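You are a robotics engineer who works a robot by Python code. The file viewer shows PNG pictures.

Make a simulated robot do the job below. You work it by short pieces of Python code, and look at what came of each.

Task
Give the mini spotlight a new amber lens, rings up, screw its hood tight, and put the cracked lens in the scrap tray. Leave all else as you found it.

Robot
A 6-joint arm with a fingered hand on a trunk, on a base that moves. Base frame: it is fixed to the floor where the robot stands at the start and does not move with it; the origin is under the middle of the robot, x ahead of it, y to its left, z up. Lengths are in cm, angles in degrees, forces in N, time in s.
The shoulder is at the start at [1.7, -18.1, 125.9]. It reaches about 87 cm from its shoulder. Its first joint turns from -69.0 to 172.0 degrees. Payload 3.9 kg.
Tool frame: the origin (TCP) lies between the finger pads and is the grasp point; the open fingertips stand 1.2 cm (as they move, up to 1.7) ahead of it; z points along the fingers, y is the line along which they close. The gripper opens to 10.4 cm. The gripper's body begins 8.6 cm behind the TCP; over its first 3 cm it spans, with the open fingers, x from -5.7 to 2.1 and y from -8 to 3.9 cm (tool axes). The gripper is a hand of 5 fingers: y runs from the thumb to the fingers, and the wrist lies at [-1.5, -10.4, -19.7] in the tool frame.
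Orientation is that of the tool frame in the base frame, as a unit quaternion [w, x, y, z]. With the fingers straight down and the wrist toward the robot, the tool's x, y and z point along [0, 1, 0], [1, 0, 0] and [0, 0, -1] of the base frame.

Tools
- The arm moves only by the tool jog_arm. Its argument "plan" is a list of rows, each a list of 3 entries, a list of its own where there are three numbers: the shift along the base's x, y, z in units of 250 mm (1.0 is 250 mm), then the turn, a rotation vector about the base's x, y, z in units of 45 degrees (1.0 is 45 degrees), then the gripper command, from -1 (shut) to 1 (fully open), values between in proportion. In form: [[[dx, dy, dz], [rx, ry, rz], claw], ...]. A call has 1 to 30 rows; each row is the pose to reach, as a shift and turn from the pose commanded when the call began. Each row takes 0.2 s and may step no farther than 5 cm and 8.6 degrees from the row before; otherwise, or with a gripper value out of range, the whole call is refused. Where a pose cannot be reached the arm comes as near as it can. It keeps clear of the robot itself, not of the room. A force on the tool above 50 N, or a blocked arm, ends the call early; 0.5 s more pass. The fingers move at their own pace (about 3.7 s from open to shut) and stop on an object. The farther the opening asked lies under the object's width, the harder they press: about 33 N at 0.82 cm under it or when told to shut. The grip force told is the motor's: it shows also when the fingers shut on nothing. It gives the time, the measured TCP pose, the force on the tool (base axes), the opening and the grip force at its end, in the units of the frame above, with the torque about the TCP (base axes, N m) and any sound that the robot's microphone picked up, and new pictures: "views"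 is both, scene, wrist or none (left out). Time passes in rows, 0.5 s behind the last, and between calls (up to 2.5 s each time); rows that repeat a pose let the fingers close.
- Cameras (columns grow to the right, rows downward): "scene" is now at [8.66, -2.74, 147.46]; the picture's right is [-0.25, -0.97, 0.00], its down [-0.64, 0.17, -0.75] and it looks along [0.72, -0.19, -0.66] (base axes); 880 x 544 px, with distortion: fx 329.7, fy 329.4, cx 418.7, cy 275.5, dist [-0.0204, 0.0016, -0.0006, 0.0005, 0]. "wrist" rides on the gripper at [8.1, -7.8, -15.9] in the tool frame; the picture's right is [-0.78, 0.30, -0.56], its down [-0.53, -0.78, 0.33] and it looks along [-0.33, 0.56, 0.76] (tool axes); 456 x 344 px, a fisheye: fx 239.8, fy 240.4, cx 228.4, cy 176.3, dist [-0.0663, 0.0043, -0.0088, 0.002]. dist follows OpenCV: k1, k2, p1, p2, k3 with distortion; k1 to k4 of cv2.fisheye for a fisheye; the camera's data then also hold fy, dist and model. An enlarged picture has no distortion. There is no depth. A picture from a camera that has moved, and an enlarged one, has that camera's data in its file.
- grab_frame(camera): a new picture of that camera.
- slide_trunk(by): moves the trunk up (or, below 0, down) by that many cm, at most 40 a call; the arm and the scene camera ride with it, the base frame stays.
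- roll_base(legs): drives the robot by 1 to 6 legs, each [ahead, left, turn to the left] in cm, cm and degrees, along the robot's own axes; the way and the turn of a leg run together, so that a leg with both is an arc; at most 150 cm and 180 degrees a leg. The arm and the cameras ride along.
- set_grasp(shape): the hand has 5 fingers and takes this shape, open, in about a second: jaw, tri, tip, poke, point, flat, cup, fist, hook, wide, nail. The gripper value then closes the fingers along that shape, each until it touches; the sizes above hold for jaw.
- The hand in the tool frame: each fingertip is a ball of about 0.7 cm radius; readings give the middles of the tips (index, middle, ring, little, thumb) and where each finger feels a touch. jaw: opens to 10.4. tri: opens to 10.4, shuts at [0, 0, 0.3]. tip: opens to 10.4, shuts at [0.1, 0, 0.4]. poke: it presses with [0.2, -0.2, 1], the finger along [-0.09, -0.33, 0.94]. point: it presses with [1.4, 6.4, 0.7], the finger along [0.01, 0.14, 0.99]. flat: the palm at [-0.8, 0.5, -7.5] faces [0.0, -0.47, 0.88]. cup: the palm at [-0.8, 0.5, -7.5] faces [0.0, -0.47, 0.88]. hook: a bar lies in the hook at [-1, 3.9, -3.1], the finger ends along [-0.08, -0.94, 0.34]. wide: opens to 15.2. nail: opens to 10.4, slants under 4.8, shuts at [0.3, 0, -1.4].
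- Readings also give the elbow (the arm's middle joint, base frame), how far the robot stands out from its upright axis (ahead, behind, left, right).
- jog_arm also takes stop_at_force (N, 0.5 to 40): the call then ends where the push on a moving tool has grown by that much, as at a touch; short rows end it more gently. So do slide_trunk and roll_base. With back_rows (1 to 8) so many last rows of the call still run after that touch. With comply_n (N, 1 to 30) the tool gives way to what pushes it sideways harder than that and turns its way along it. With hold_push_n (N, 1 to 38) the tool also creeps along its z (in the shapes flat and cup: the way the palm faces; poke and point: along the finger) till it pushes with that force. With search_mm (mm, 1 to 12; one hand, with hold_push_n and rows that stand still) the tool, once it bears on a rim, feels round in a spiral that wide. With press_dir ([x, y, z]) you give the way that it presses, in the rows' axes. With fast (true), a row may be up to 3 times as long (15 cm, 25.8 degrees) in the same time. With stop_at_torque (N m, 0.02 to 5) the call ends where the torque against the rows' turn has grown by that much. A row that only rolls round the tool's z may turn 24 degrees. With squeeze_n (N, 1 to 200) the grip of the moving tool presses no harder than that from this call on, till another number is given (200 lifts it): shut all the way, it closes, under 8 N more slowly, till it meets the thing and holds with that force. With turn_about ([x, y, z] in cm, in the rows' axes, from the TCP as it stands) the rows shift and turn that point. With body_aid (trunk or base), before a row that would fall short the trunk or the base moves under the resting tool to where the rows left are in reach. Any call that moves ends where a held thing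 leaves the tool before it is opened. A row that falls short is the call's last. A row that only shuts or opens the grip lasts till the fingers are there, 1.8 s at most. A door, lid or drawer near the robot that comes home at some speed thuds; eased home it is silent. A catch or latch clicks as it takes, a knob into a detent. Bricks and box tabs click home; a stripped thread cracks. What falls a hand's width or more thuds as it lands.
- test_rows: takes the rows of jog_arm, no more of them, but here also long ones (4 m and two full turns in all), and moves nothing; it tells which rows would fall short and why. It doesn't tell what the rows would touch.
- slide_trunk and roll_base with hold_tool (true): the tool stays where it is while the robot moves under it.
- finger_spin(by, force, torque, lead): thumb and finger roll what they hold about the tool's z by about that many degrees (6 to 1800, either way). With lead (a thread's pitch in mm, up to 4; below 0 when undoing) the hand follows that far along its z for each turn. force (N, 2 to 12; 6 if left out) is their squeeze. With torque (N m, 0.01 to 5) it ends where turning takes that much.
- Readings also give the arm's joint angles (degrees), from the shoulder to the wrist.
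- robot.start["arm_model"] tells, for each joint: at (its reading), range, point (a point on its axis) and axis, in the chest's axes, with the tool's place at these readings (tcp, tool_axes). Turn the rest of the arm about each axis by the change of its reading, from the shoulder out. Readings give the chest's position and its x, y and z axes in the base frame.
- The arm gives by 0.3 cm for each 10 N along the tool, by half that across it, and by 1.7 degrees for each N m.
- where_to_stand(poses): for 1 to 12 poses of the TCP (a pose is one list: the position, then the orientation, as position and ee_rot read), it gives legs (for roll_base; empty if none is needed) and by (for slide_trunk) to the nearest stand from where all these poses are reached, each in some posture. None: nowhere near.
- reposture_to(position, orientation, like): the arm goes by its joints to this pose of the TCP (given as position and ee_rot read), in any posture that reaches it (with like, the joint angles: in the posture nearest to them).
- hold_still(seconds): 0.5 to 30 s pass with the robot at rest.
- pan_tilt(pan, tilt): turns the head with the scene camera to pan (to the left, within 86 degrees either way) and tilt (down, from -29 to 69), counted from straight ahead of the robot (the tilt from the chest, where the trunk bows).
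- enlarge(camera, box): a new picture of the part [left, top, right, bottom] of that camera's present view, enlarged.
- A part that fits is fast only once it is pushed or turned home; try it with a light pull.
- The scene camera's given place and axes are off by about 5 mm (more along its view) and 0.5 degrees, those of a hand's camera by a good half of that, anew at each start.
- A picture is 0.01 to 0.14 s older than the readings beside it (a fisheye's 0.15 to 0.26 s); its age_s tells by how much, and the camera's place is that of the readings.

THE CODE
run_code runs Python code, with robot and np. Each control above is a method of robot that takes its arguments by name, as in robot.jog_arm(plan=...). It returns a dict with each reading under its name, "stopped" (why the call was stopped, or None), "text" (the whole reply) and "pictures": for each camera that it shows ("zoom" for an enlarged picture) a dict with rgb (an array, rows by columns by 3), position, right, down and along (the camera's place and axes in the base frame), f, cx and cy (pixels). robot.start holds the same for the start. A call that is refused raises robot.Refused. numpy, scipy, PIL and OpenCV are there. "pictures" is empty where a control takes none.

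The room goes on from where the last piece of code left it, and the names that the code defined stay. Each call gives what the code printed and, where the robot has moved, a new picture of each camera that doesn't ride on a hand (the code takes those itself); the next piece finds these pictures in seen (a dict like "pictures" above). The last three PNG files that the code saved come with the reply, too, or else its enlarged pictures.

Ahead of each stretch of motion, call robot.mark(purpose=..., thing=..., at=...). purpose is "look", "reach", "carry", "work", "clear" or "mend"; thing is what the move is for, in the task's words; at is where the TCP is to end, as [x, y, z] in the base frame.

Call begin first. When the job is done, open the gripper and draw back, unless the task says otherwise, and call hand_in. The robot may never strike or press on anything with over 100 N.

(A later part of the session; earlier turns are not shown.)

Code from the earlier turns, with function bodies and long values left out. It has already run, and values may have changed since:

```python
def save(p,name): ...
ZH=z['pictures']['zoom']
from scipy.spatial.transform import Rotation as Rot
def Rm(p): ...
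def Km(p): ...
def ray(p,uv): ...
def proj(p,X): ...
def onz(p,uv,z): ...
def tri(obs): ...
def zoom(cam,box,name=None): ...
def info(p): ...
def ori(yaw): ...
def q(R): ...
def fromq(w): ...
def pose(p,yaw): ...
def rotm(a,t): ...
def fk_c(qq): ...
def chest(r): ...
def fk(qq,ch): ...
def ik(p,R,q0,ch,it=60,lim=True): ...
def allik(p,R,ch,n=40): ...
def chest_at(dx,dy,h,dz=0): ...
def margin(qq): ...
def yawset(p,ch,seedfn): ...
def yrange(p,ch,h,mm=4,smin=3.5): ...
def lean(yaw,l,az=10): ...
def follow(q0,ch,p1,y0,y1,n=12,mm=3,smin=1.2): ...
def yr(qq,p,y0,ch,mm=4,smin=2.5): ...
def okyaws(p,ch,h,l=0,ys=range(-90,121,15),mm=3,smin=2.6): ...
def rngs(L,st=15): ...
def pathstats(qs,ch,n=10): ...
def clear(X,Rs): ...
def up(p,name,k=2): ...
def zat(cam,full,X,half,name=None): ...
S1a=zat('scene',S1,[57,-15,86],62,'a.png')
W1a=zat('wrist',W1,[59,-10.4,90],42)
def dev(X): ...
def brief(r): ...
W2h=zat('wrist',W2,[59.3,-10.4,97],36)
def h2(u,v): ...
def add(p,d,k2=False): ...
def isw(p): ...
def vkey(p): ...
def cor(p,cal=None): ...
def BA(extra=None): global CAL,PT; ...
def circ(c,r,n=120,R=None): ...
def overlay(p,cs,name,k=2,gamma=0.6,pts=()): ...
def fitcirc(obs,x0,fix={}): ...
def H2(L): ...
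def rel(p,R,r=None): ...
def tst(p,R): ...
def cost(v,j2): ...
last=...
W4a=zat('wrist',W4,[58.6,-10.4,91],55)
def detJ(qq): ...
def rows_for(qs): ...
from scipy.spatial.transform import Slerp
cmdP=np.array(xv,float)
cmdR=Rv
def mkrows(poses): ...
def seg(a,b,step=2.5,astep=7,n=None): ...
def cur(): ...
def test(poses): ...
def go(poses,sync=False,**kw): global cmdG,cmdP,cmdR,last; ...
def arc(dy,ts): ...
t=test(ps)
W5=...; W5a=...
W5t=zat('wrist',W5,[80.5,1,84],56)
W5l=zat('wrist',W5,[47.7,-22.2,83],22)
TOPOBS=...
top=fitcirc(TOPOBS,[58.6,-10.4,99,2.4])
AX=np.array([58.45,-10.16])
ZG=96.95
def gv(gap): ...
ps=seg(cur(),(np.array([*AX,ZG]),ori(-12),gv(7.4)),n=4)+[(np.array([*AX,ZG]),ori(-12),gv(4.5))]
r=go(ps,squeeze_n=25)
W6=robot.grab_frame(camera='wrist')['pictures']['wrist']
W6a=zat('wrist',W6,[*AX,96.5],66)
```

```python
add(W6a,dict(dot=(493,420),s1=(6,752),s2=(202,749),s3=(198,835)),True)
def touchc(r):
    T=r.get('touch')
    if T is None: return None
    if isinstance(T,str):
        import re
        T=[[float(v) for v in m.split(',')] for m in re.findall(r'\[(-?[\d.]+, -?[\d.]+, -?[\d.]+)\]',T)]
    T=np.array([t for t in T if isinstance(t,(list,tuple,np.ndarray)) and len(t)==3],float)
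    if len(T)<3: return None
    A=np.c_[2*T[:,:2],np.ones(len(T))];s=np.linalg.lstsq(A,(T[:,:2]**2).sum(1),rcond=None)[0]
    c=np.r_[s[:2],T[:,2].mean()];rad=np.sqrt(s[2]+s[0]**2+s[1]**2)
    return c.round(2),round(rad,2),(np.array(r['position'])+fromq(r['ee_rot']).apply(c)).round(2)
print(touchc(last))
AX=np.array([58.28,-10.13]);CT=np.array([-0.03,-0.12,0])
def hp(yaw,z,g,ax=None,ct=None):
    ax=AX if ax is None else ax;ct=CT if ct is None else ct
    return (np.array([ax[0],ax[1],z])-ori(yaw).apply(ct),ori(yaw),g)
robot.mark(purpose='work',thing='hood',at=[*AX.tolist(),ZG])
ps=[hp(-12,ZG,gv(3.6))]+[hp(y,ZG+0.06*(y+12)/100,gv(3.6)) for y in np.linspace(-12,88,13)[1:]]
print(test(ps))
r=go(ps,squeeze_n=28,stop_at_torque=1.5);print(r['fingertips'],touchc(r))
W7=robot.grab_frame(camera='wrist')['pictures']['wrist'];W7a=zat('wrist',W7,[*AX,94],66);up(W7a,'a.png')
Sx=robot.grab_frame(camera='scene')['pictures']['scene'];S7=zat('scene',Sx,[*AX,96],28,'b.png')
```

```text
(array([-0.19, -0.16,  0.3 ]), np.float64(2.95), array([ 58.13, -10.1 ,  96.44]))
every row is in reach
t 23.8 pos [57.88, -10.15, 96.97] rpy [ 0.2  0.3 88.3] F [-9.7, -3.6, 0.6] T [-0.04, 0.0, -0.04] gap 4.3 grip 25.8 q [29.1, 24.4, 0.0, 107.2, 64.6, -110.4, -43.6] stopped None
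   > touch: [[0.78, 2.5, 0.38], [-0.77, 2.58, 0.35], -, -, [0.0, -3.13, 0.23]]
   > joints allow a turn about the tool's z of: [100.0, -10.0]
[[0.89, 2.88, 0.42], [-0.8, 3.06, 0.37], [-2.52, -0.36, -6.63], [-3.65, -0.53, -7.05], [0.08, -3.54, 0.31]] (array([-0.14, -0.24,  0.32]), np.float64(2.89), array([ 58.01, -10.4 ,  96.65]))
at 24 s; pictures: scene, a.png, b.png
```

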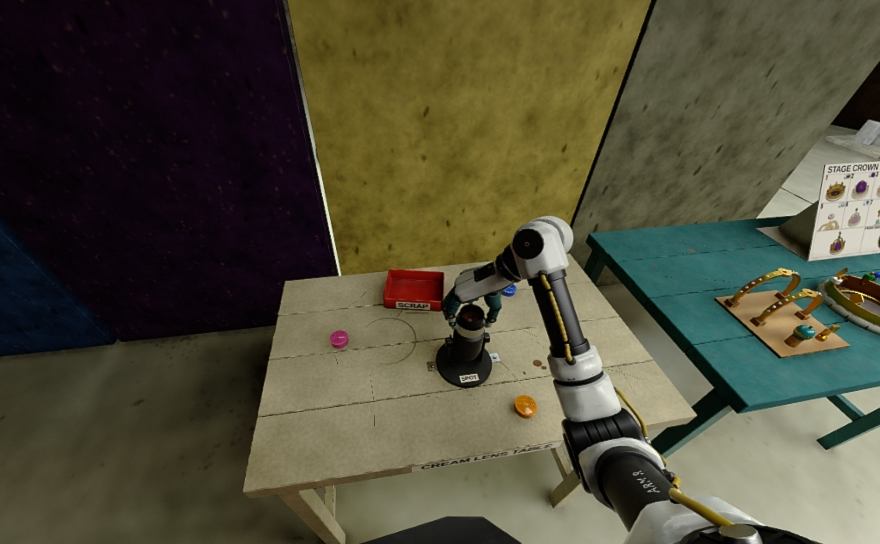

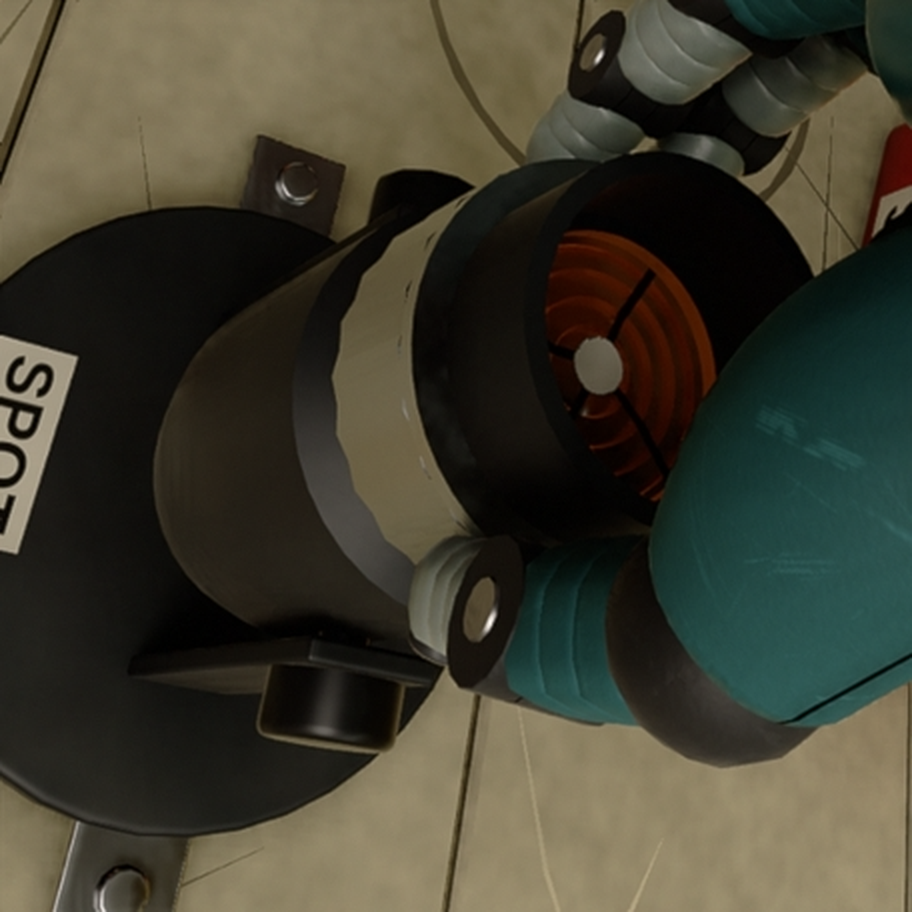

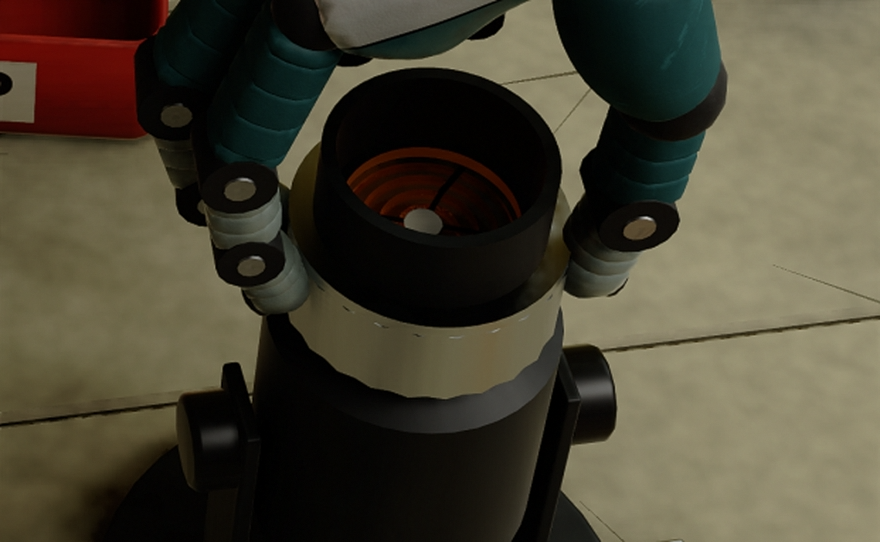

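```python
add(W7a,dict(dot=(599,366),s1=(79,357),s2=(18,553),boltL=(297,182),boltR=(122,895)),True)
add(S7,dict(dot=(423,223)))
add(W5t,dict(c1=(324,629),c2=(657,781),c4=(322,678),trayFL=(385,285),trayFR=(862,558),trayNL=(187,536)),True)
add(W5l,dict(amber=(503,478)),True)
BA()
top=fitcirc(TOPOBS,[58.6,-10.4,99,2.4]);print(top)
print(fitcirc([(S7,[(319,146),(562,157),(432,67),(447,246)])],[58.6,-10.4,99,2.4],{0:top[0][0]}))
print(last['chest position'],last['robot x, y, heading'])
```

```text
chi2 120.33129325573576 166
w [-0.14 -0.04 -0.56  0.25 -0.08 -0.07] [0.09 0.07 0.1  0.09 0.09 0.11]
s [-0.21 -0.11 -0.85 -0.38  0.35 -0.36] [0.16 0.18 0.16 0.14 0.13 0.13]
(np.float64(8.66), np.float64(-2.74), np.float64(147.46)) [-0.    0.    0.02  0.   -0.02 -0.02]
(np.float64(15.18), np.float64(-0.27), np.float64(147.51)) [-0.    0.   -0.    0.01  0.01  0.  ]
(np.float64(15.28), np.float64(-0.33), np.float64(147.46)) [ 0.    0.   -0.01 -0.03  0.02  0.01]
(np.float64(26.85), np.float64(-19.22), np.float64(132.37)) [ 0.    0.   -0.   -0.04 -0.01 -0.08]
(np.float64(37.17), np.float64(-11.37), np.float64(132.38)) [ 0.01  0.07 -0.02  0.16  0.03 -0.02]
(np.float64(43.69), np.float64(-11.66), np.float64(116.58)) [-0.03  0.03  0.04  0.05  0.07  0.05]
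(np.float64(46.43), np.float64(-7.78), np.float64(118.44)) [-0.04 -0.01 -0.01 -0.04  0.08 -0.03]
(np.float64(49.68), np.float64(-17.57), np.float64(113.04)) [ 0.04 -0.03 -0.03  0.03 -0.11 -0.06]
(np.float64(49.89), np.float64(-8.02), np.float64(119.31)) [ 0.01 -0.05  0.03 -0.11 -0.02 -0.06]
(np.float64(52.52), np.float64(-0.55), np.float64(112.82)) [-0.01 -0.01  0.   -0.03  0.03 -0.  ]
(np.float64(52.92), np.float64(-0.54), np.float64(117.42)) [ 0.02 -0.02 -0.02  0.06 -0.09  0.25]
boltL [56.85 -2.95 82.73] [0.05 0.06 0.15]
boltR [ 59.53 -17.72  82.74] [0.06 0.05 0.16]
st1 [ 58.39 -27.53  82.18] [0.08 0.06 0.16]
st2 [ 57.21 -28.75  82.18] [0.08 0.07 0.16]
st3 [ 55.74 -23.95  82.18] [0.07 0.06 0.16]
amber [ 47.23 -22.09  83.8 ] [0.06 0.06 0.15]
s1 [54.1  -9.03 82.85] [0.05 0.05 0.15]
s2 [ 54.82 -12.98  82.86] [0.05 0.05 0.15]
s3 [ 53.24 -13.28  82.85] [0.05 0.05 0.15]
s4 [52.52 -9.32 82.85] [0.05 0.05 0.15]
c1 [74.07  6.41 85.2 ] [0.15 0.09 0.22]
c2 [73.51 -2.53 85.42] [0.14 0.07 0.21]
c4 [74.15  6.42 82.69] [0.15 0.09 0.23]
blue [ 82.28 -24.84  83.56] [0.68 0.16 0.62]
trayFL [85.54  9.08 86.14] [0.31 0.14 0.3 ]
trayFR [84.92 -6.33 86.32] [0.22 0.08 0.24]
trayNL [74.49  9.69 86.01] [0.18 0.12 0.26]
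dot [ 58.29 -10.15  97.02] [0.04 0.05 0.13]
(array([ 58.26, -10.26,  99.15,   2.46]), 0.034)
(array([ 58.26, -10.25,  99.22,   2.46]), 0.024)
[3.94, -1.09, 125.9] [5.97, -0.02, 16.0]
at 24 s; pictures: none, as the robot has not moved
```

```python
AX=np.array([58.22,-10.30]);CT=np.array([-0.03,-0.15,0])
GO,GC=gv(7.0),gv(3.6)
turned=100
def unscrew(z,pull=0.25,y0=-12,y1=88,sq=22):
    global turned
    ps=[hp(y1,z,GO)]+[hp(y,z,GO) for y in np.linspace(y1,y0,13)[1:]]
    ps=[(cmdP,cmdR,GO)]+ps[1:]+[hp(y0,z,GC)]+[hp(y,z+pull*t,GC) for y,t in zip(np.linspace(y0,y1,13)[1:],np.linspace(0,1,13)[1:]**1.5)]
    r=go(ps,squeeze_n=sq);turned+=y1-y0
    print(turned,r['fingertips'],touchc(r))
    return r
print(test([hp(y,97,GO) for y in np.linspace(88,-12,13)]))
r=unscrew(96.95)
S8=zat('scene',Sx,[58.28,-10.13,96],28,'b.png')
```

```text
every row is in reach
t 32.3 pos [58.06, -10.18, 97.08] rpy [ 0.5 -0.1 88.3] F [-2.3, 3.0, -4.5] T [0.05, 0.0, -0.03] gap 4.61 grip 21.7 q [29.1, 24.9, 0.0, 107.3, 65.3, -110.2, -43.4] stopped None
   > touch: [[0.82, 2.5, 0.4], [-0.75, 2.55, 0.44], -, -, [0.1, -3.12, 0.35]]
   > joints allow a turn about the tool's z of: [100.0, -10.0]
200 [[0.96, 2.84, 0.43], [-0.83, 3.02, 0.38], [-2.54, -0.49, -6.63], [-3.65, -0.53, -7.05], [0.08, -3.54, 0.31]] (array([-0.05, -0.24,  0.4 ]), np.float64(2.88), array([ 58.1 , -10.42,  96.68]))
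at 32 s; pictures: scene, b.png
```

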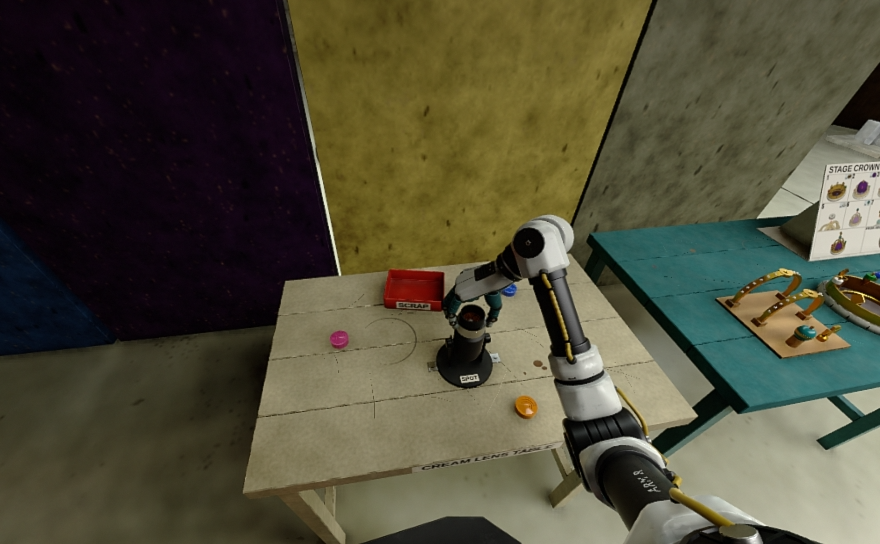

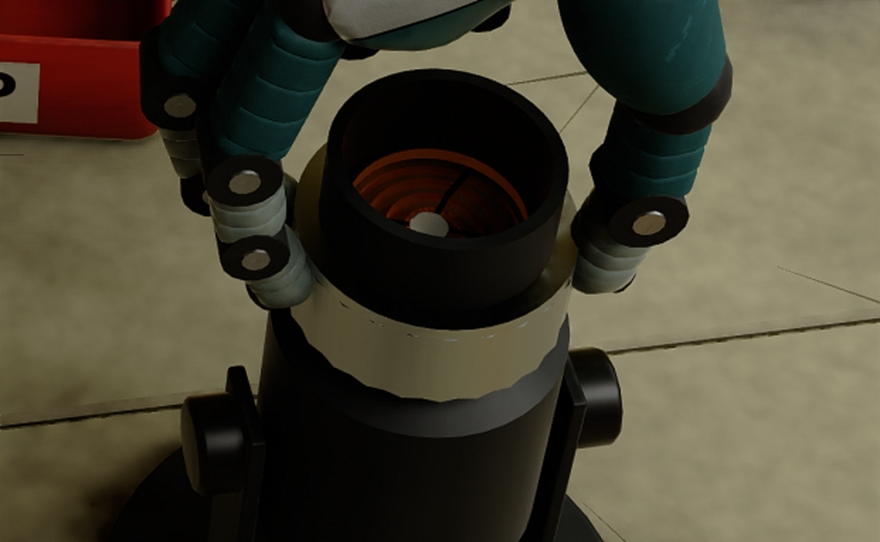

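```python
AX=np.array([58.20,-10.27])
r=unscrew(97.0,pull=0.32)
S9=zat('scene',Sx,[58.28,-10.13,96],28,'a.png')
if r['ft_force'][2]<-3.5 and not r['stopped']:
    r=unscrew(97.08,pull=0.32)
    S9=zat('scene',Sx,[58.28,-10.13,96],28,'b.png')
```

```text
t 40.0 pos [57.91, -10.19, 97.05] rpy [ 0.1  0.  87.7] F [-6.1, -2.9, -3.1] T [-0.06, 0.0, 0.0] gap 4.6 grip 22.0 q [29.0, 24.8, 0.0, 107.6, 64.9, -110.1, -43.0] stopped None
   > touch: [[0.87, 2.57, 0.36], [-0.85, 2.8, 0.36], -, -, [0.12, -3.05, 0.32]]
   > joints allow a turn about the tool's z of: [100.0, -10.0]
300 [[0.89, 2.99, 0.35], [-0.89, 3.17, 0.38], [-2.65, -0.43, -6.57], [-3.7, -0.61, -7.05], [0.24, -3.56, 0.27]] (array([-0.37, -0.13,  0.35]), np.float64(2.96), array([ 58.27, -10.33,  96.7 ]))
at 40 s; pictures: scene, a.png
```

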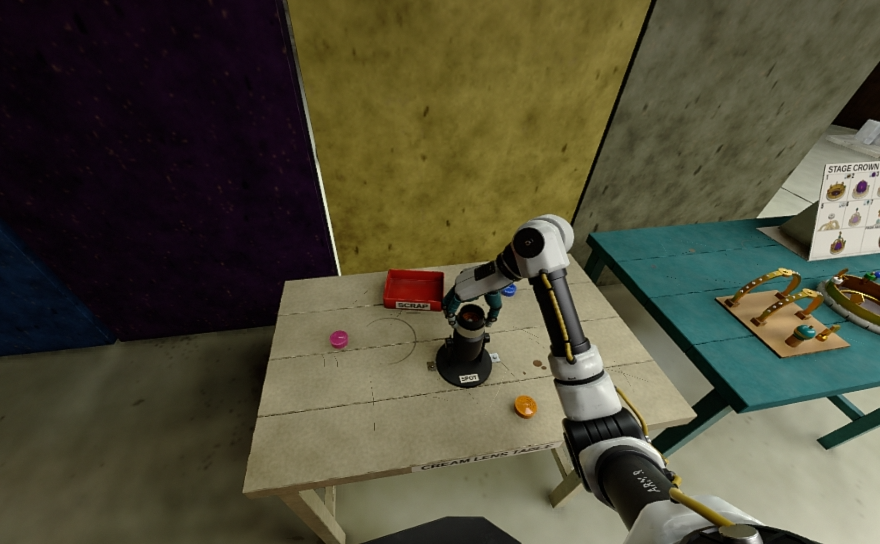

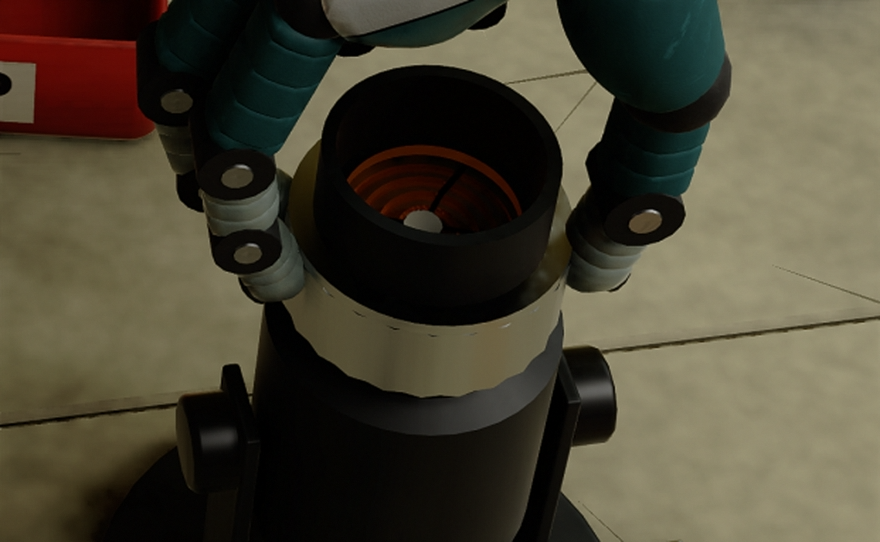

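```python
r=unscrew(97.05,pull=0.35)
S9=zat('scene',Sx,[58.28,-10.13,96],28,'a.png')
if r['ft_force'][2]<-3.5 and not r['stopped']:
    r=unscrew(97.1,pull=0.35)
    S9=zat('scene',Sx,[58.28,-10.13,96],28,'b.png')
```

```text
t 48.1 pos [57.95, -10.19, 97.08] rpy [-0.   0.1 87.7] F [-5.0, -2.0, -4.7] T [0.04, -0.01, -0.04] gap 4.59 grip 22.0 q [29.0, 24.9, 0.0, 107.9, 64.8, -110.1, -42.9] stopped None
   > touch: [[0.64, 2.63, 0.33], [-0.85, 2.69, 0.45], -, -, [-0.02, -3.1, 0.35]]
   > joints allow a turn about the tool's z of: [100.0, -10.0]
400 [[0.89, 2.99, 0.35], [-0.89, 3.17, 0.38], [-2.65, -0.43, -6.57], [-3.7, -0.61, -7.05], [0.04, -3.53, 0.23]] (array([-0.22, -0.17,  0.38]), np.float64(2.93), array([ 58.16, -10.37,  96.7 ]))
t 56.2 pos [57.88, -10.18, 97.04] rpy [-0.1  0.3 87.6] F [-4.3, -3.9, -1.8] T [0.0, 0.01, -0.06] gap 4.6 grip 21.3 q [28.9, 24.7, 0.0, 108.0, 64.6, -110.2, -42.8] stopped None
   > touch: [[0.88, 2.63, 0.37], [-0.7, 2.72, 0.38], -, -, [-0.02, -3.08, 0.34]]
   > joints allow a turn about the tool's z of: [100.0, -10.0]
500 [[0.89, 2.99, 0.35], [-0.84, 3.11, 0.45], [-2.65, -0.43, -6.57], [-3.68, -0.46, -7.03], [0.04, -3.53, 0.23]] (array([-0.07, -0.15,  0.36]), np.float64(2.93), array([ 57.95, -10.33,  96.68]))
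at 56 s; pictures: scene, a.png, b.png
```

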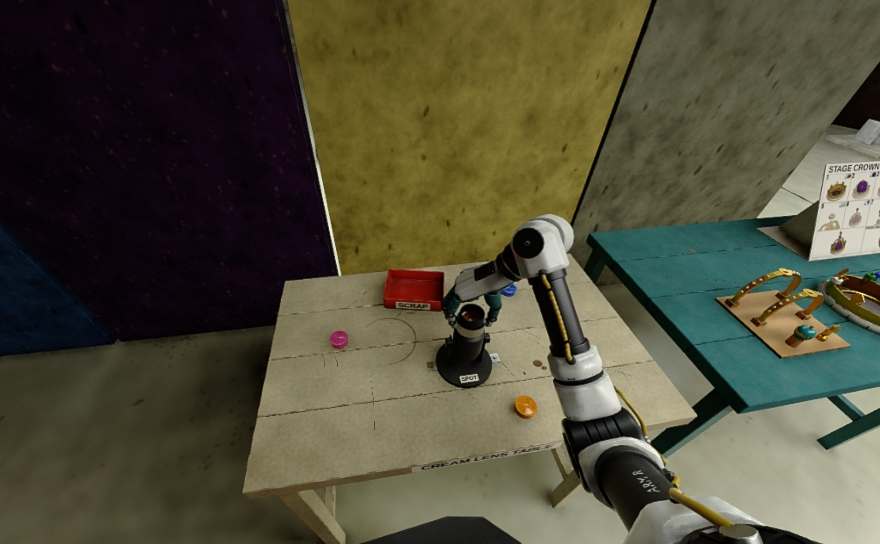

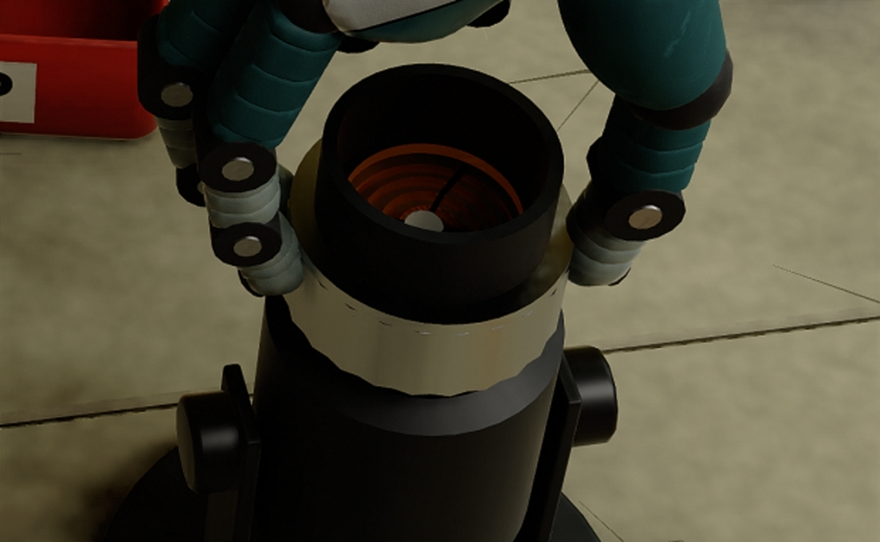

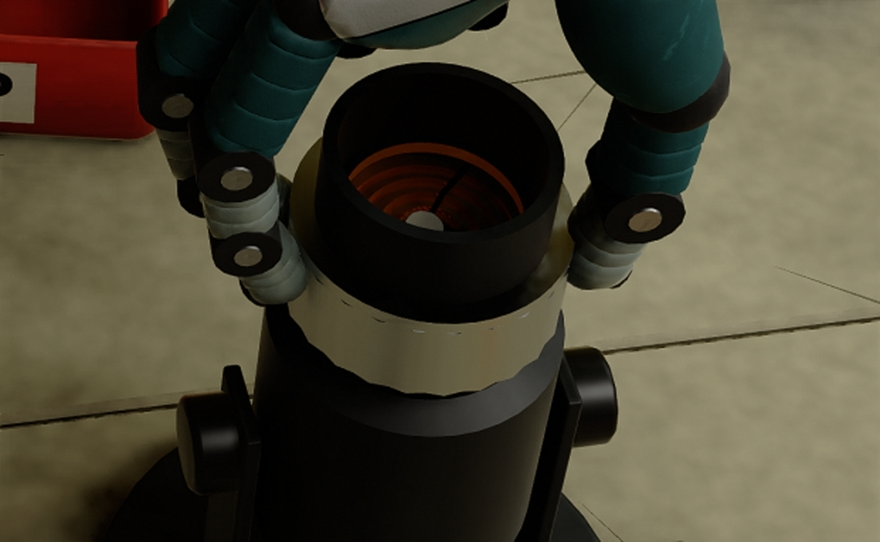

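```python
p0=cmdP.copy()
ps=[(p0+[-0.08,-0.06,dz],cmdR,GC) for dz in (0.15,0.3,0.45,0.6,0.8,1.0)]
r=go(ps,stop_at_force=5);print(r['text'])
S9=zat('scene',Sx,[58.28,-10.13,96],28,'b.png')
```

```text
t 57.3 pos [57.86, -10.28, 97.07] rpy [ 0.2  0.1 87.6] F [-3.1, -0.9, -0.4] T [0.05, -0.04, -0.04] gap 4.61 grip 21.9 q [28.7, 25.1, 0.0, 108.0, 65.1, -109.9, -42.7] stopped stopped in row 3: the force on the tool changed by as much as was asked; the commanded pose now lies on the row's line, as far along as the tool got
   > touch: [[0.87, 2.59, 0.35], [-0.73, 2.67, 0.5], -, -, [-0.3, -3.14, 0.34]]
   > joints allow a turn about the tool's z of: [100.0, -10.0]
   > stopped in row 3: the force on the tool changed by as much as was asked; the commanded pose now lies on the row's line, as far along as the tool got
clock: 57.3
position: [57.86, -10.28, 97.07]
ee_rot: [-0.002, 0.021, 1.0, -0.001]
ft_force: [-3.1, -0.9, -0.4]
ft_torque: [0.05, -0.04, -0.04]
finger_gap: 4.61
grasp_force: 21.9
shape: tri
fingertips: [[0.89, 2.99, 0.35], [-0.84, 3.11, 0.45], [-2.65, -0.43, -6.57], [-3.68, -0.46, -7.03], [-0.06, -3.48, 0.26]]
touch: [[0.87, 2.59, 0.35], [-0.73, 2.67, 0.5], -, -, [-0.3, -3.14, 0.34]]
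joint angles: [28.7, 25.1, 0.0, 108.0, 65.1, -109.9, -42.7]
elbow: [32.36, -26.02, 100.7]
joints allow a turn about the tool's z of: [100.0, -10.0]
trunk travel left (down, up): [-36.3, 9.4]
robot x, y, heading: [5.98, -0.01, 16.0]
stands out: [53.6, 32.6, 28.4, 40.0]
chest position: [4.25, -1.16, 126.02]
chest axes: [[0.9611, 0.2752, -0.0255], [-0.2752, 0.9614, 0.0029], [0.0253, 0.0042, 0.9997]]
head pan, tilt: [-14.7, 40.2]
stopped in row 3: the force on the tool changed by as much as was asked; the commanded pose now lies on the row's line, as far along as the tool got
at 57 s; pictures: scene, b.png
```

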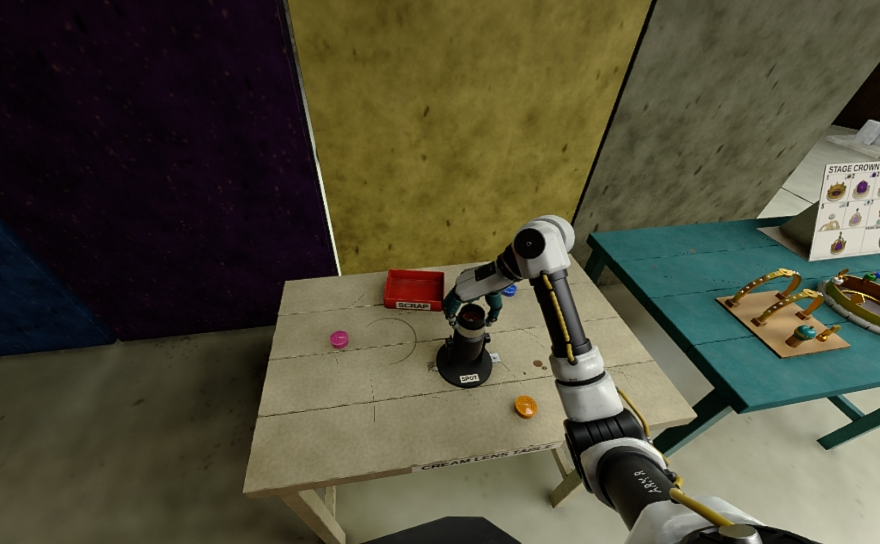

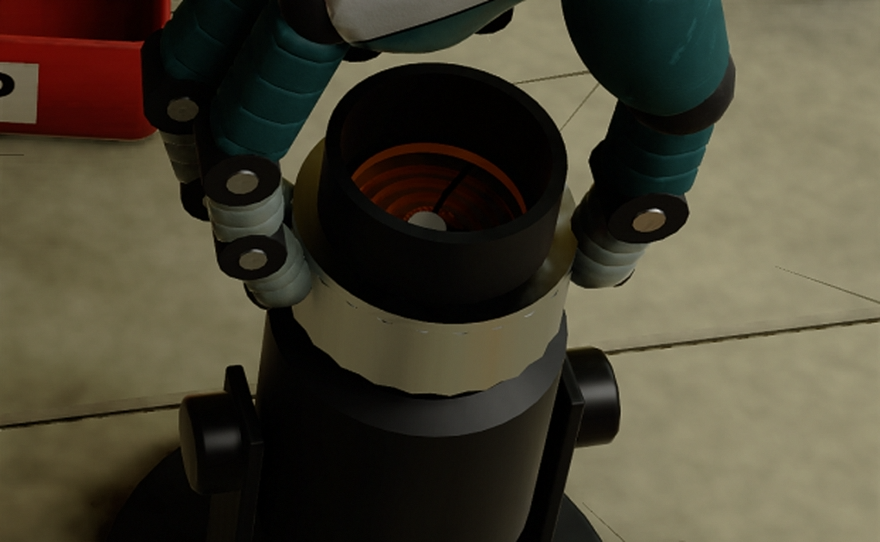

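```python
def resync():
    global cmdP
    cmdP=np.array(last['position'])-np.array(last['ft_force'])*[0.025,0.025,0.03]
cmdR=ori(88);resync()
r=unscrew(97.15,pull=0.38);resync()
S9=zat('scene',Sx,[58.28,-10.13,96],28,'a.png')
if r['ft_force'][2]<-3.5 and not r['stopped']:
    r=unscrew(97.2,pull=0.38);resync()
    S9=zat('scene',Sx,[58.28,-10.13,96],28,'b.png')
```

```text
t 64.5 pos [57.9, -10.21, 97.44] rpy [ 0.2 -0.1 87.7] F [-6.8, -1.9, -2.9] T [-0.02, 0.04, -0.04] gap 4.55 grip 21.8 q [29.2, 25.2, 0.0, 107.9, 65.6, -110.1, -42.5] stopped None
   > touch: [[0.78, 2.59, 0.41], [-0.79, 2.64, 0.38], -, -, [0.2, -3.01, 0.35]]
   > joints allow a turn about the tool's z of: [100.0, -10.0]
600 [[0.89, 2.99, 0.35], [-0.84, 3.11, 0.45], [-2.57, -0.44, -6.59], [-3.68, -0.46, -7.03], [0.16, -3.48, 0.3]] (array([-0.09, -0.15,  0.38]), np.float64(2.88), array([ 57.99, -10.36,  97.06]))
at 64 s; pictures: scene, a.png
```

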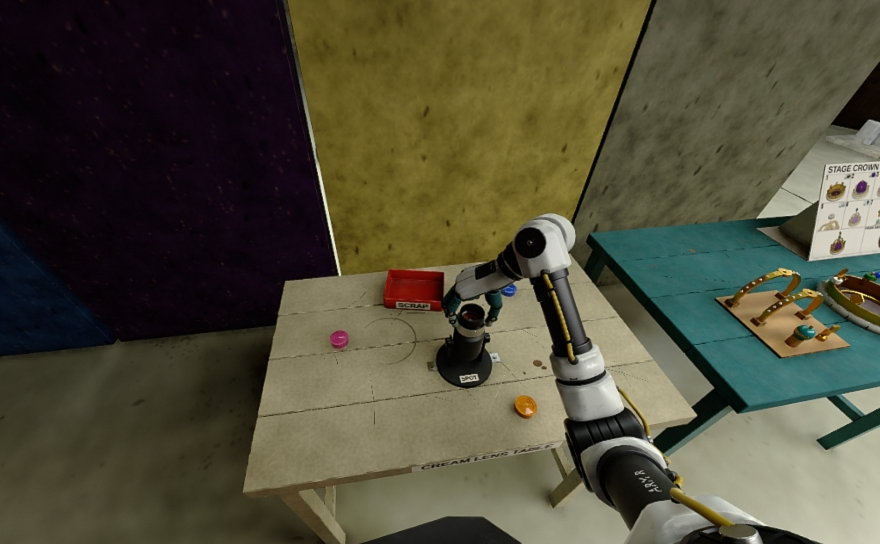

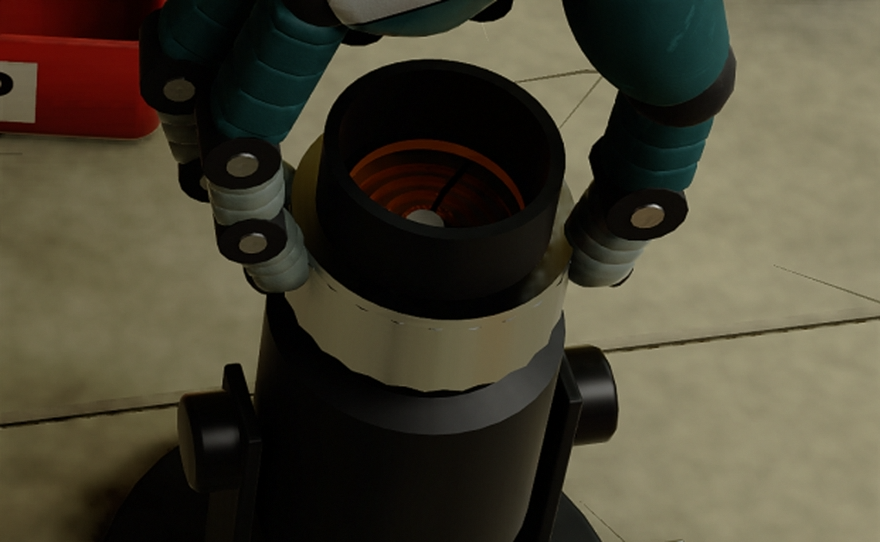

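```python
def hoodtop(p):
    g=p['rgb'].astype(float).mean(2)
    col=g[20:110,420:450].mean(1);i=np.argmin(np.diff(col));w=-np.diff(col)[i-2:i+3];a=20+(w*np.arange(i-2,i+3)).sum()/w.sum()
    col=g[415:460,425:455].mean(1);i=np.argmin(np.diff(col));w=-np.diff(col)[i-2:i+3];b=415+(w*np.arange(i-2,i+3)).sum()/w.sum()
    return round(b-a,1)
print([hoodtop(p) for p in (S7,S8,S9)])
AX=np.array([58.12,-10.30])
h0=hoodtop(S9)
r=unscrew(97.2,pull=0.45);resync()
S9=zat('scene',Sx,[58.28,-10.13,96],28,'a.png');h1=hoodtop(S9);print(h0,h1)
```

```text
[np.float64(365.3), np.float64(368.6), np.float64(374.9)]
t 72.6 pos [57.94, -10.13, 97.37] rpy [ 0.3  0.1 87.7] F [-11.4, -0.3, -5.8] T [0.04, -0.01, -0.09] gap 4.53 grip 21.8 q [29.5, 24.8, 0.0, 107.6, 65.2, -110.6, -42.4] stopped None
   > touch: [[0.74, 2.48, 0.39], [-0.68, 2.6, 0.29], -, -, [0.12, -3.03, 0.31]]
   > joints allow a turn about the tool's z of: [100.0, -10.0]
700 [[0.94, 2.94, 0.34], [-0.84, 3.11, 0.45], [-2.54, -0.51, -6.57], [-3.7, -0.63, -7.08], [0.18, -3.56, 0.32]] (array([-0.2 , -0.2 ,  0.33]), np.float64(2.84), array([ 58.13, -10.34,  97.04]))
374.9 376.5
at 73 s; pictures: scene, a.png
```

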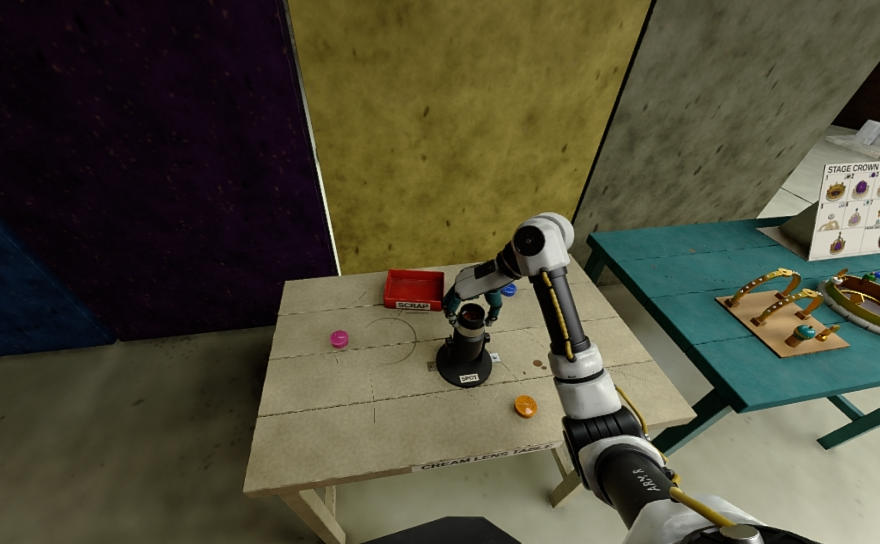

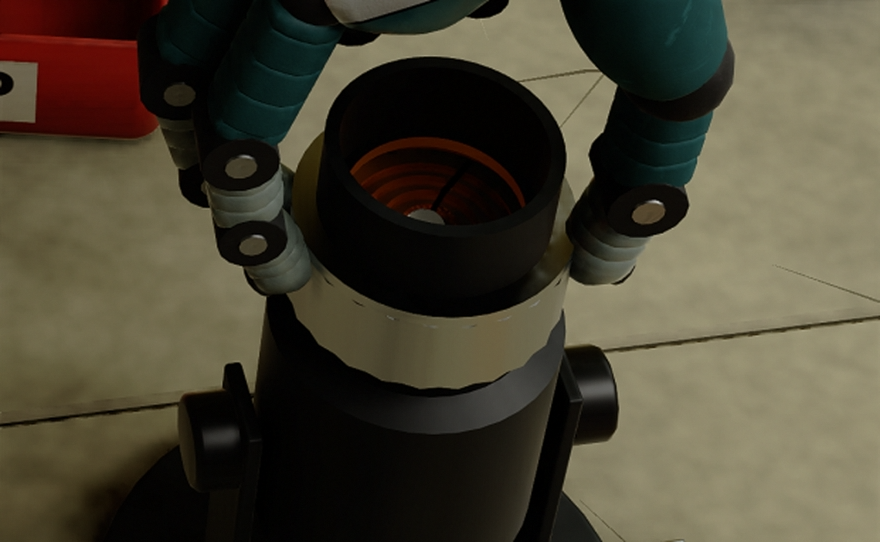

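```python
TR=np.array([-0.15,-0.02])
def hq(yaw,z,g): return hp(yaw,z,g,ax=AX+TR*(yaw+12)/100)
def unscrew(z,pull=0.45,y0=-12,y1=88,sq=20):
    global turned
    ps=[(cmdP,cmdR,GO)]+[hq(y,z,GO) for y in np.linspace(y1,y0,13)[1:]]+[hq(y0,z,GC)]+[hq(y,z+pull*t,GC) for y,t in zip(np.linspace(y0,y1,13)[1:],np.linspace(0,1,13)[1:]**1.5)]
    r=go(ps,squeeze_n=sq);turned+=y1-y0
    print(turned,touchc(r));resync()
    return r
h0=h1
r=unscrew(97.25)
S9=zat('scene',Sx,[58.28,-10.13,96],28,'a.png');h1=hoodtop(S9);print(h0,h1)
```

```text
t 80.8 pos [57.81, -10.19, 97.56] rpy [ 0.3  0.2 88.1] F [-7.2, -2.1, -4.7] T [0.0, 0.02, -0.06] gap 4.65 grip 20.5 q [29.6, 24.9, 0.0, 107.9, 65.5, -110.9, -42.3] stopped None
   > touch: [[0.77, 2.57, 0.32], [-0.79, 2.72, 0.42], -, -, [0.06, -3.01, 0.34]]
   > joints allow a turn about the tool's z of: [100.0, -10.0]
800 (array([-0.28, -0.13,  0.36]), np.float64(2.9), array([ 58.08, -10.33,  97.2 ]))
376.5 378.9
at 81 s; pictures: scene, a.png
```

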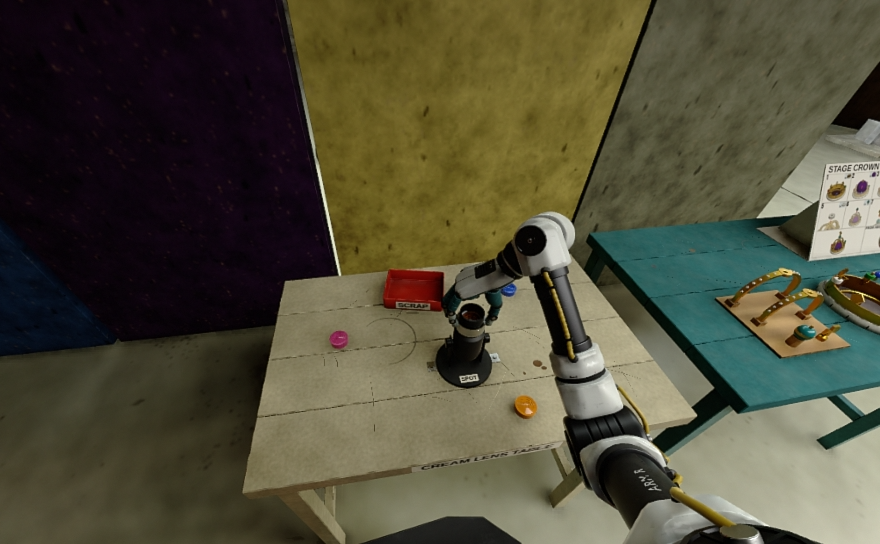

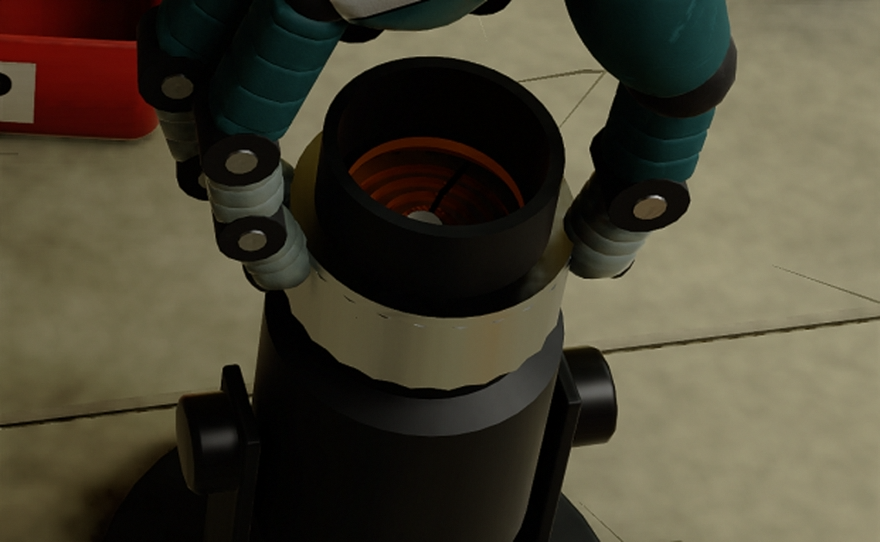

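```python
for k in range(2):
    h0=h1
    r=unscrew(97.25+0.055*(turned-700)/100)
    S9=zat('scene',Sx,[58.28,-10.13,96],28,'a.png');h1=hoodtop(S9);print(h0,h1)
    if r['stopped'] or not (0.5<h1-h0<3.5) or r['ft_force'][2]>-2.5: break
```

```text
t 89.0 pos [57.94, -10.28, 97.72] rpy [ 0.2 -0.1 87.8] F [-6.0, -2.8, -5.8] T [-0.05, 0.05, -0.06] gap 4.68 grip 20.1 q [29.5, 25.2, 0.0, 108.1, 65.9, -110.6, -42.1] stopped None
   > touch: [[0.78, 2.55, 0.42], [-0.73, 2.69, 0.42], -, -, [-0.15, -3.1, 0.3]]
   > joints allow a turn about the tool's z of: [100.0, -10.0]
900 (array([-0.24, -0.18,  0.38]), np.float64(2.92), array([ 58.17, -10.47,  97.34]))
378.9 380.9
t 97.5 pos [57.89, -10.2, 97.69] rpy [ 0.3  0.2 88.2] F [-3.9, -3.5, -8.2] T [0.0, 0.02, -0.05] gap 4.6 grip 19.5 q [29.3, 25.0, 0.0, 108.5, 65.6, -110.8, -42.2] stopped None
   > touch: [[0.67, 2.49, 0.36], [-0.87, 2.69, 0.42], -, -, [0.03, -3.06, 0.34]]
   > joints allow a turn about the tool's z of: [90.0, -10.0]
1000 (array([-0.46, -0.19,  0.37]), np.float64(2.91), array([ 58.34, -10.41,  97.31]))
380.9 383.3
at 97 s; pictures: scene, a.png
```

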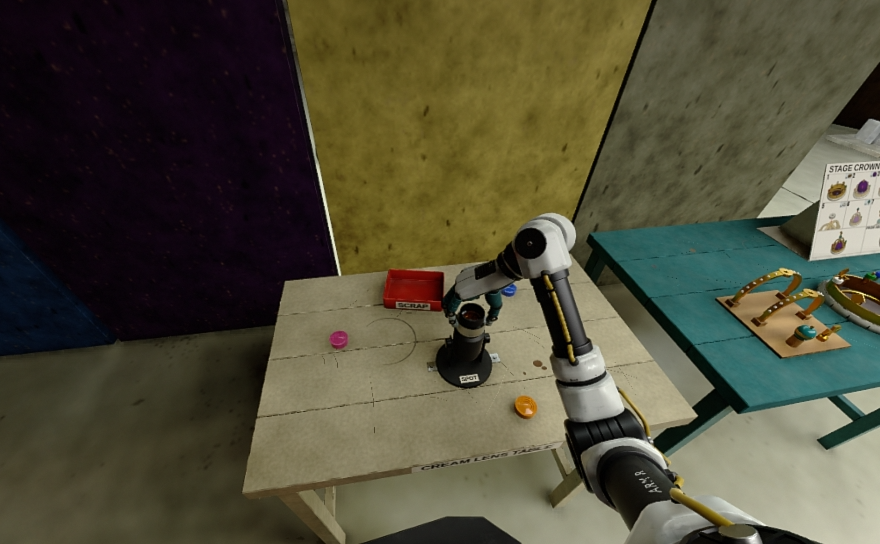

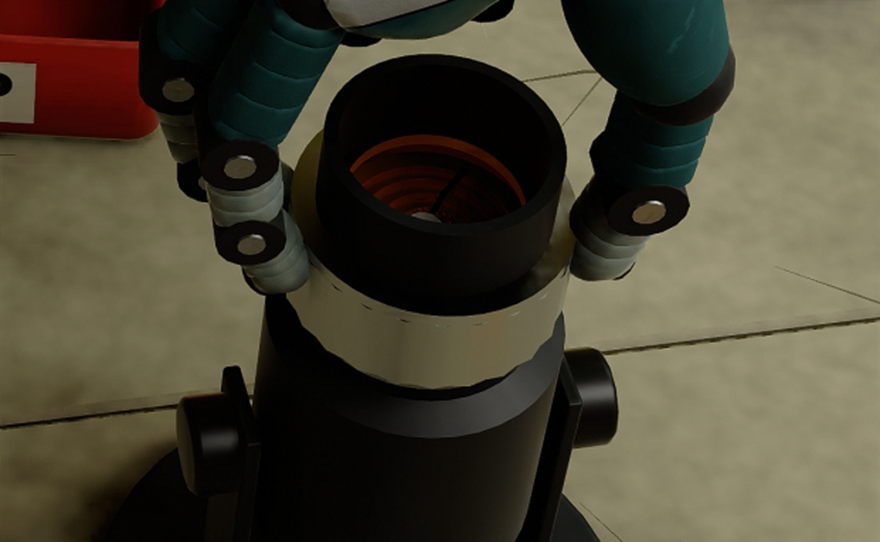

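```python
for k in range(3):
    h0=h1
    r=unscrew(97.25+0.055*(turned-700)/100)
    S9=zat('scene',Sx,[58.28,-10.13,96],28,'a.png');h1=hoodtop(S9);print(h0,h1)
    if r['stopped'] or not (0.8<h1-h0<3.5) or r['ft_force'][2]>-2.5: break
```

```text
t 106.0 pos [57.98, -10.24, 97.88] rpy [ 0.   0.  88.1] F [0.0, -1.0, 0.1] T [0.0, 0.01, 0.02] gap 4.77 grip 20.3 q [29.4, 25.4, 0.0, 108.5, 66.1, -110.6, -42.1] stopped None
   > touch: [[0.82, 2.63, 0.36], [-0.77, 2.74, 0.42], -, -, [-0.19, -3.03, 0.22]]
   > joints allow a turn about the tool's z of: [100.0, -10.0]
1100 (array([-0.17, -0.11,  0.33]), np.float64(2.92), array([ 58.14, -10.36,  97.55]))
383.3 393.7
at 106 s; pictures: scene, a.png
```

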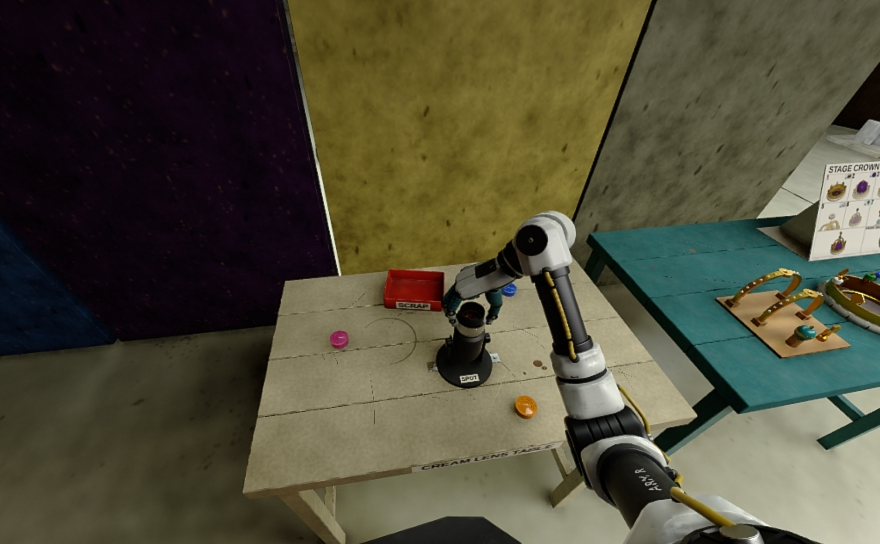

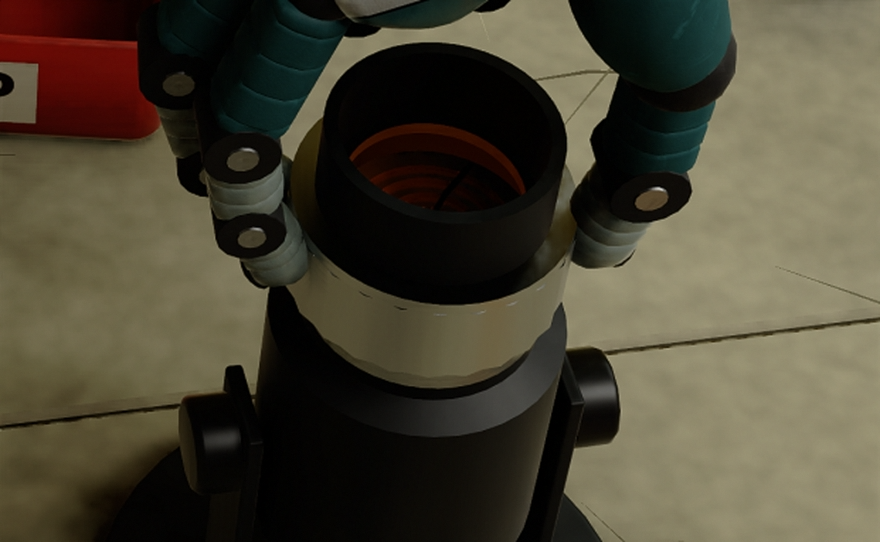

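```python
Wf=robot.grab_frame(camera='wrist')['pictures']['wrist'];WBOX=[150,140,282,272];Wfree=zoom('wrist',WBOX);rfree=last
PARK=np.array([61.0,-26.5])
robot.mark(purpose='carry',thing='hood',at=[*PARK.tolist(),84.2])
def spline(way,step=2.2,astep=7):
    # smooth path through waypoints (position, yaw, gap value)
    from scipy.interpolate import PchipInterpolator
    P=np.array([w[0] for w in way],float);Rs=Rot.concatenate([w[1] for w in way]);G=np.array([w[2] for w in way])
    d=[max(np.linalg.norm(P[i+1]-P[i])/step,np.degrees((Rs[i+1]*Rs[i].inv()).magnitude())/astep,1.0) for i in range(len(P)-1)]
    s=np.r_[0,np.cumsum(d)];n=int(np.ceil(s[-1]));ts=np.linspace(0,s[-1],n+1)[1:];ts[-1]=s[-1]
    f=PchipInterpolator(s,P);sl=Slerp(s,Rs)
    return [(f(t),sl(t),float(np.interp(t,s,G))) for t in ts]
p0=np.array([58.02,-10.22,0]);cmdP=np.array(last['position'])
lift=[(p0+[0,0,z],ori(y),GC) for z,y in [(98.3,88),(98.9,87),(99.6,84),(100.2,80)]]
ps=lift+spline([lift[-1],([58.6,-14,100.5],ori(75),GC),([60,-21,98.5],ori(68),GC),([60.9,-26,92],ori(62),GC),([*PARK,85.2],ori(60),GC)])
t=test(ps+[(np.array([*PARK,83.8]),ori(60),GC)]);print(len(ps),t)
if t.startswith('every'):
    r=go(ps)
    if not r['stopped']:
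        Wp=zoom('wrist',WBOX);up(Wp,'a.png')
        Sx2=robot.grab_frame(camera='scene')['pictures']['scene']
        S10=zat('scene',Sx2,[58.2,-10.3,95.5],24,'b.png');S11=zat('scene',Sx2,[*PARK,85],28,'c.png')
```

```text
16 every row is in reach
t 109.7 pos [60.97, -26.38, 85.33] rpy [ 0.1 -0.1 60.2] F [-0.7, -0.1, -1.1] T [-0.01, 0.0, 0.02] gap 4.8 grip 20.5 q [9.7, 46.9, 0.0, 94.2, 71.8, -73.1, -42.3] stopped None
   > touch: [[0.8, 2.6, 0.42], [-0.75, 2.71, 0.43], -, -, [-0.12, -3.08, 0.31]]
   > joints allow a turn about the tool's z of: [160.0, -50.0]
at 110 s; pictures: scene, a.png, b.png, c.png
```

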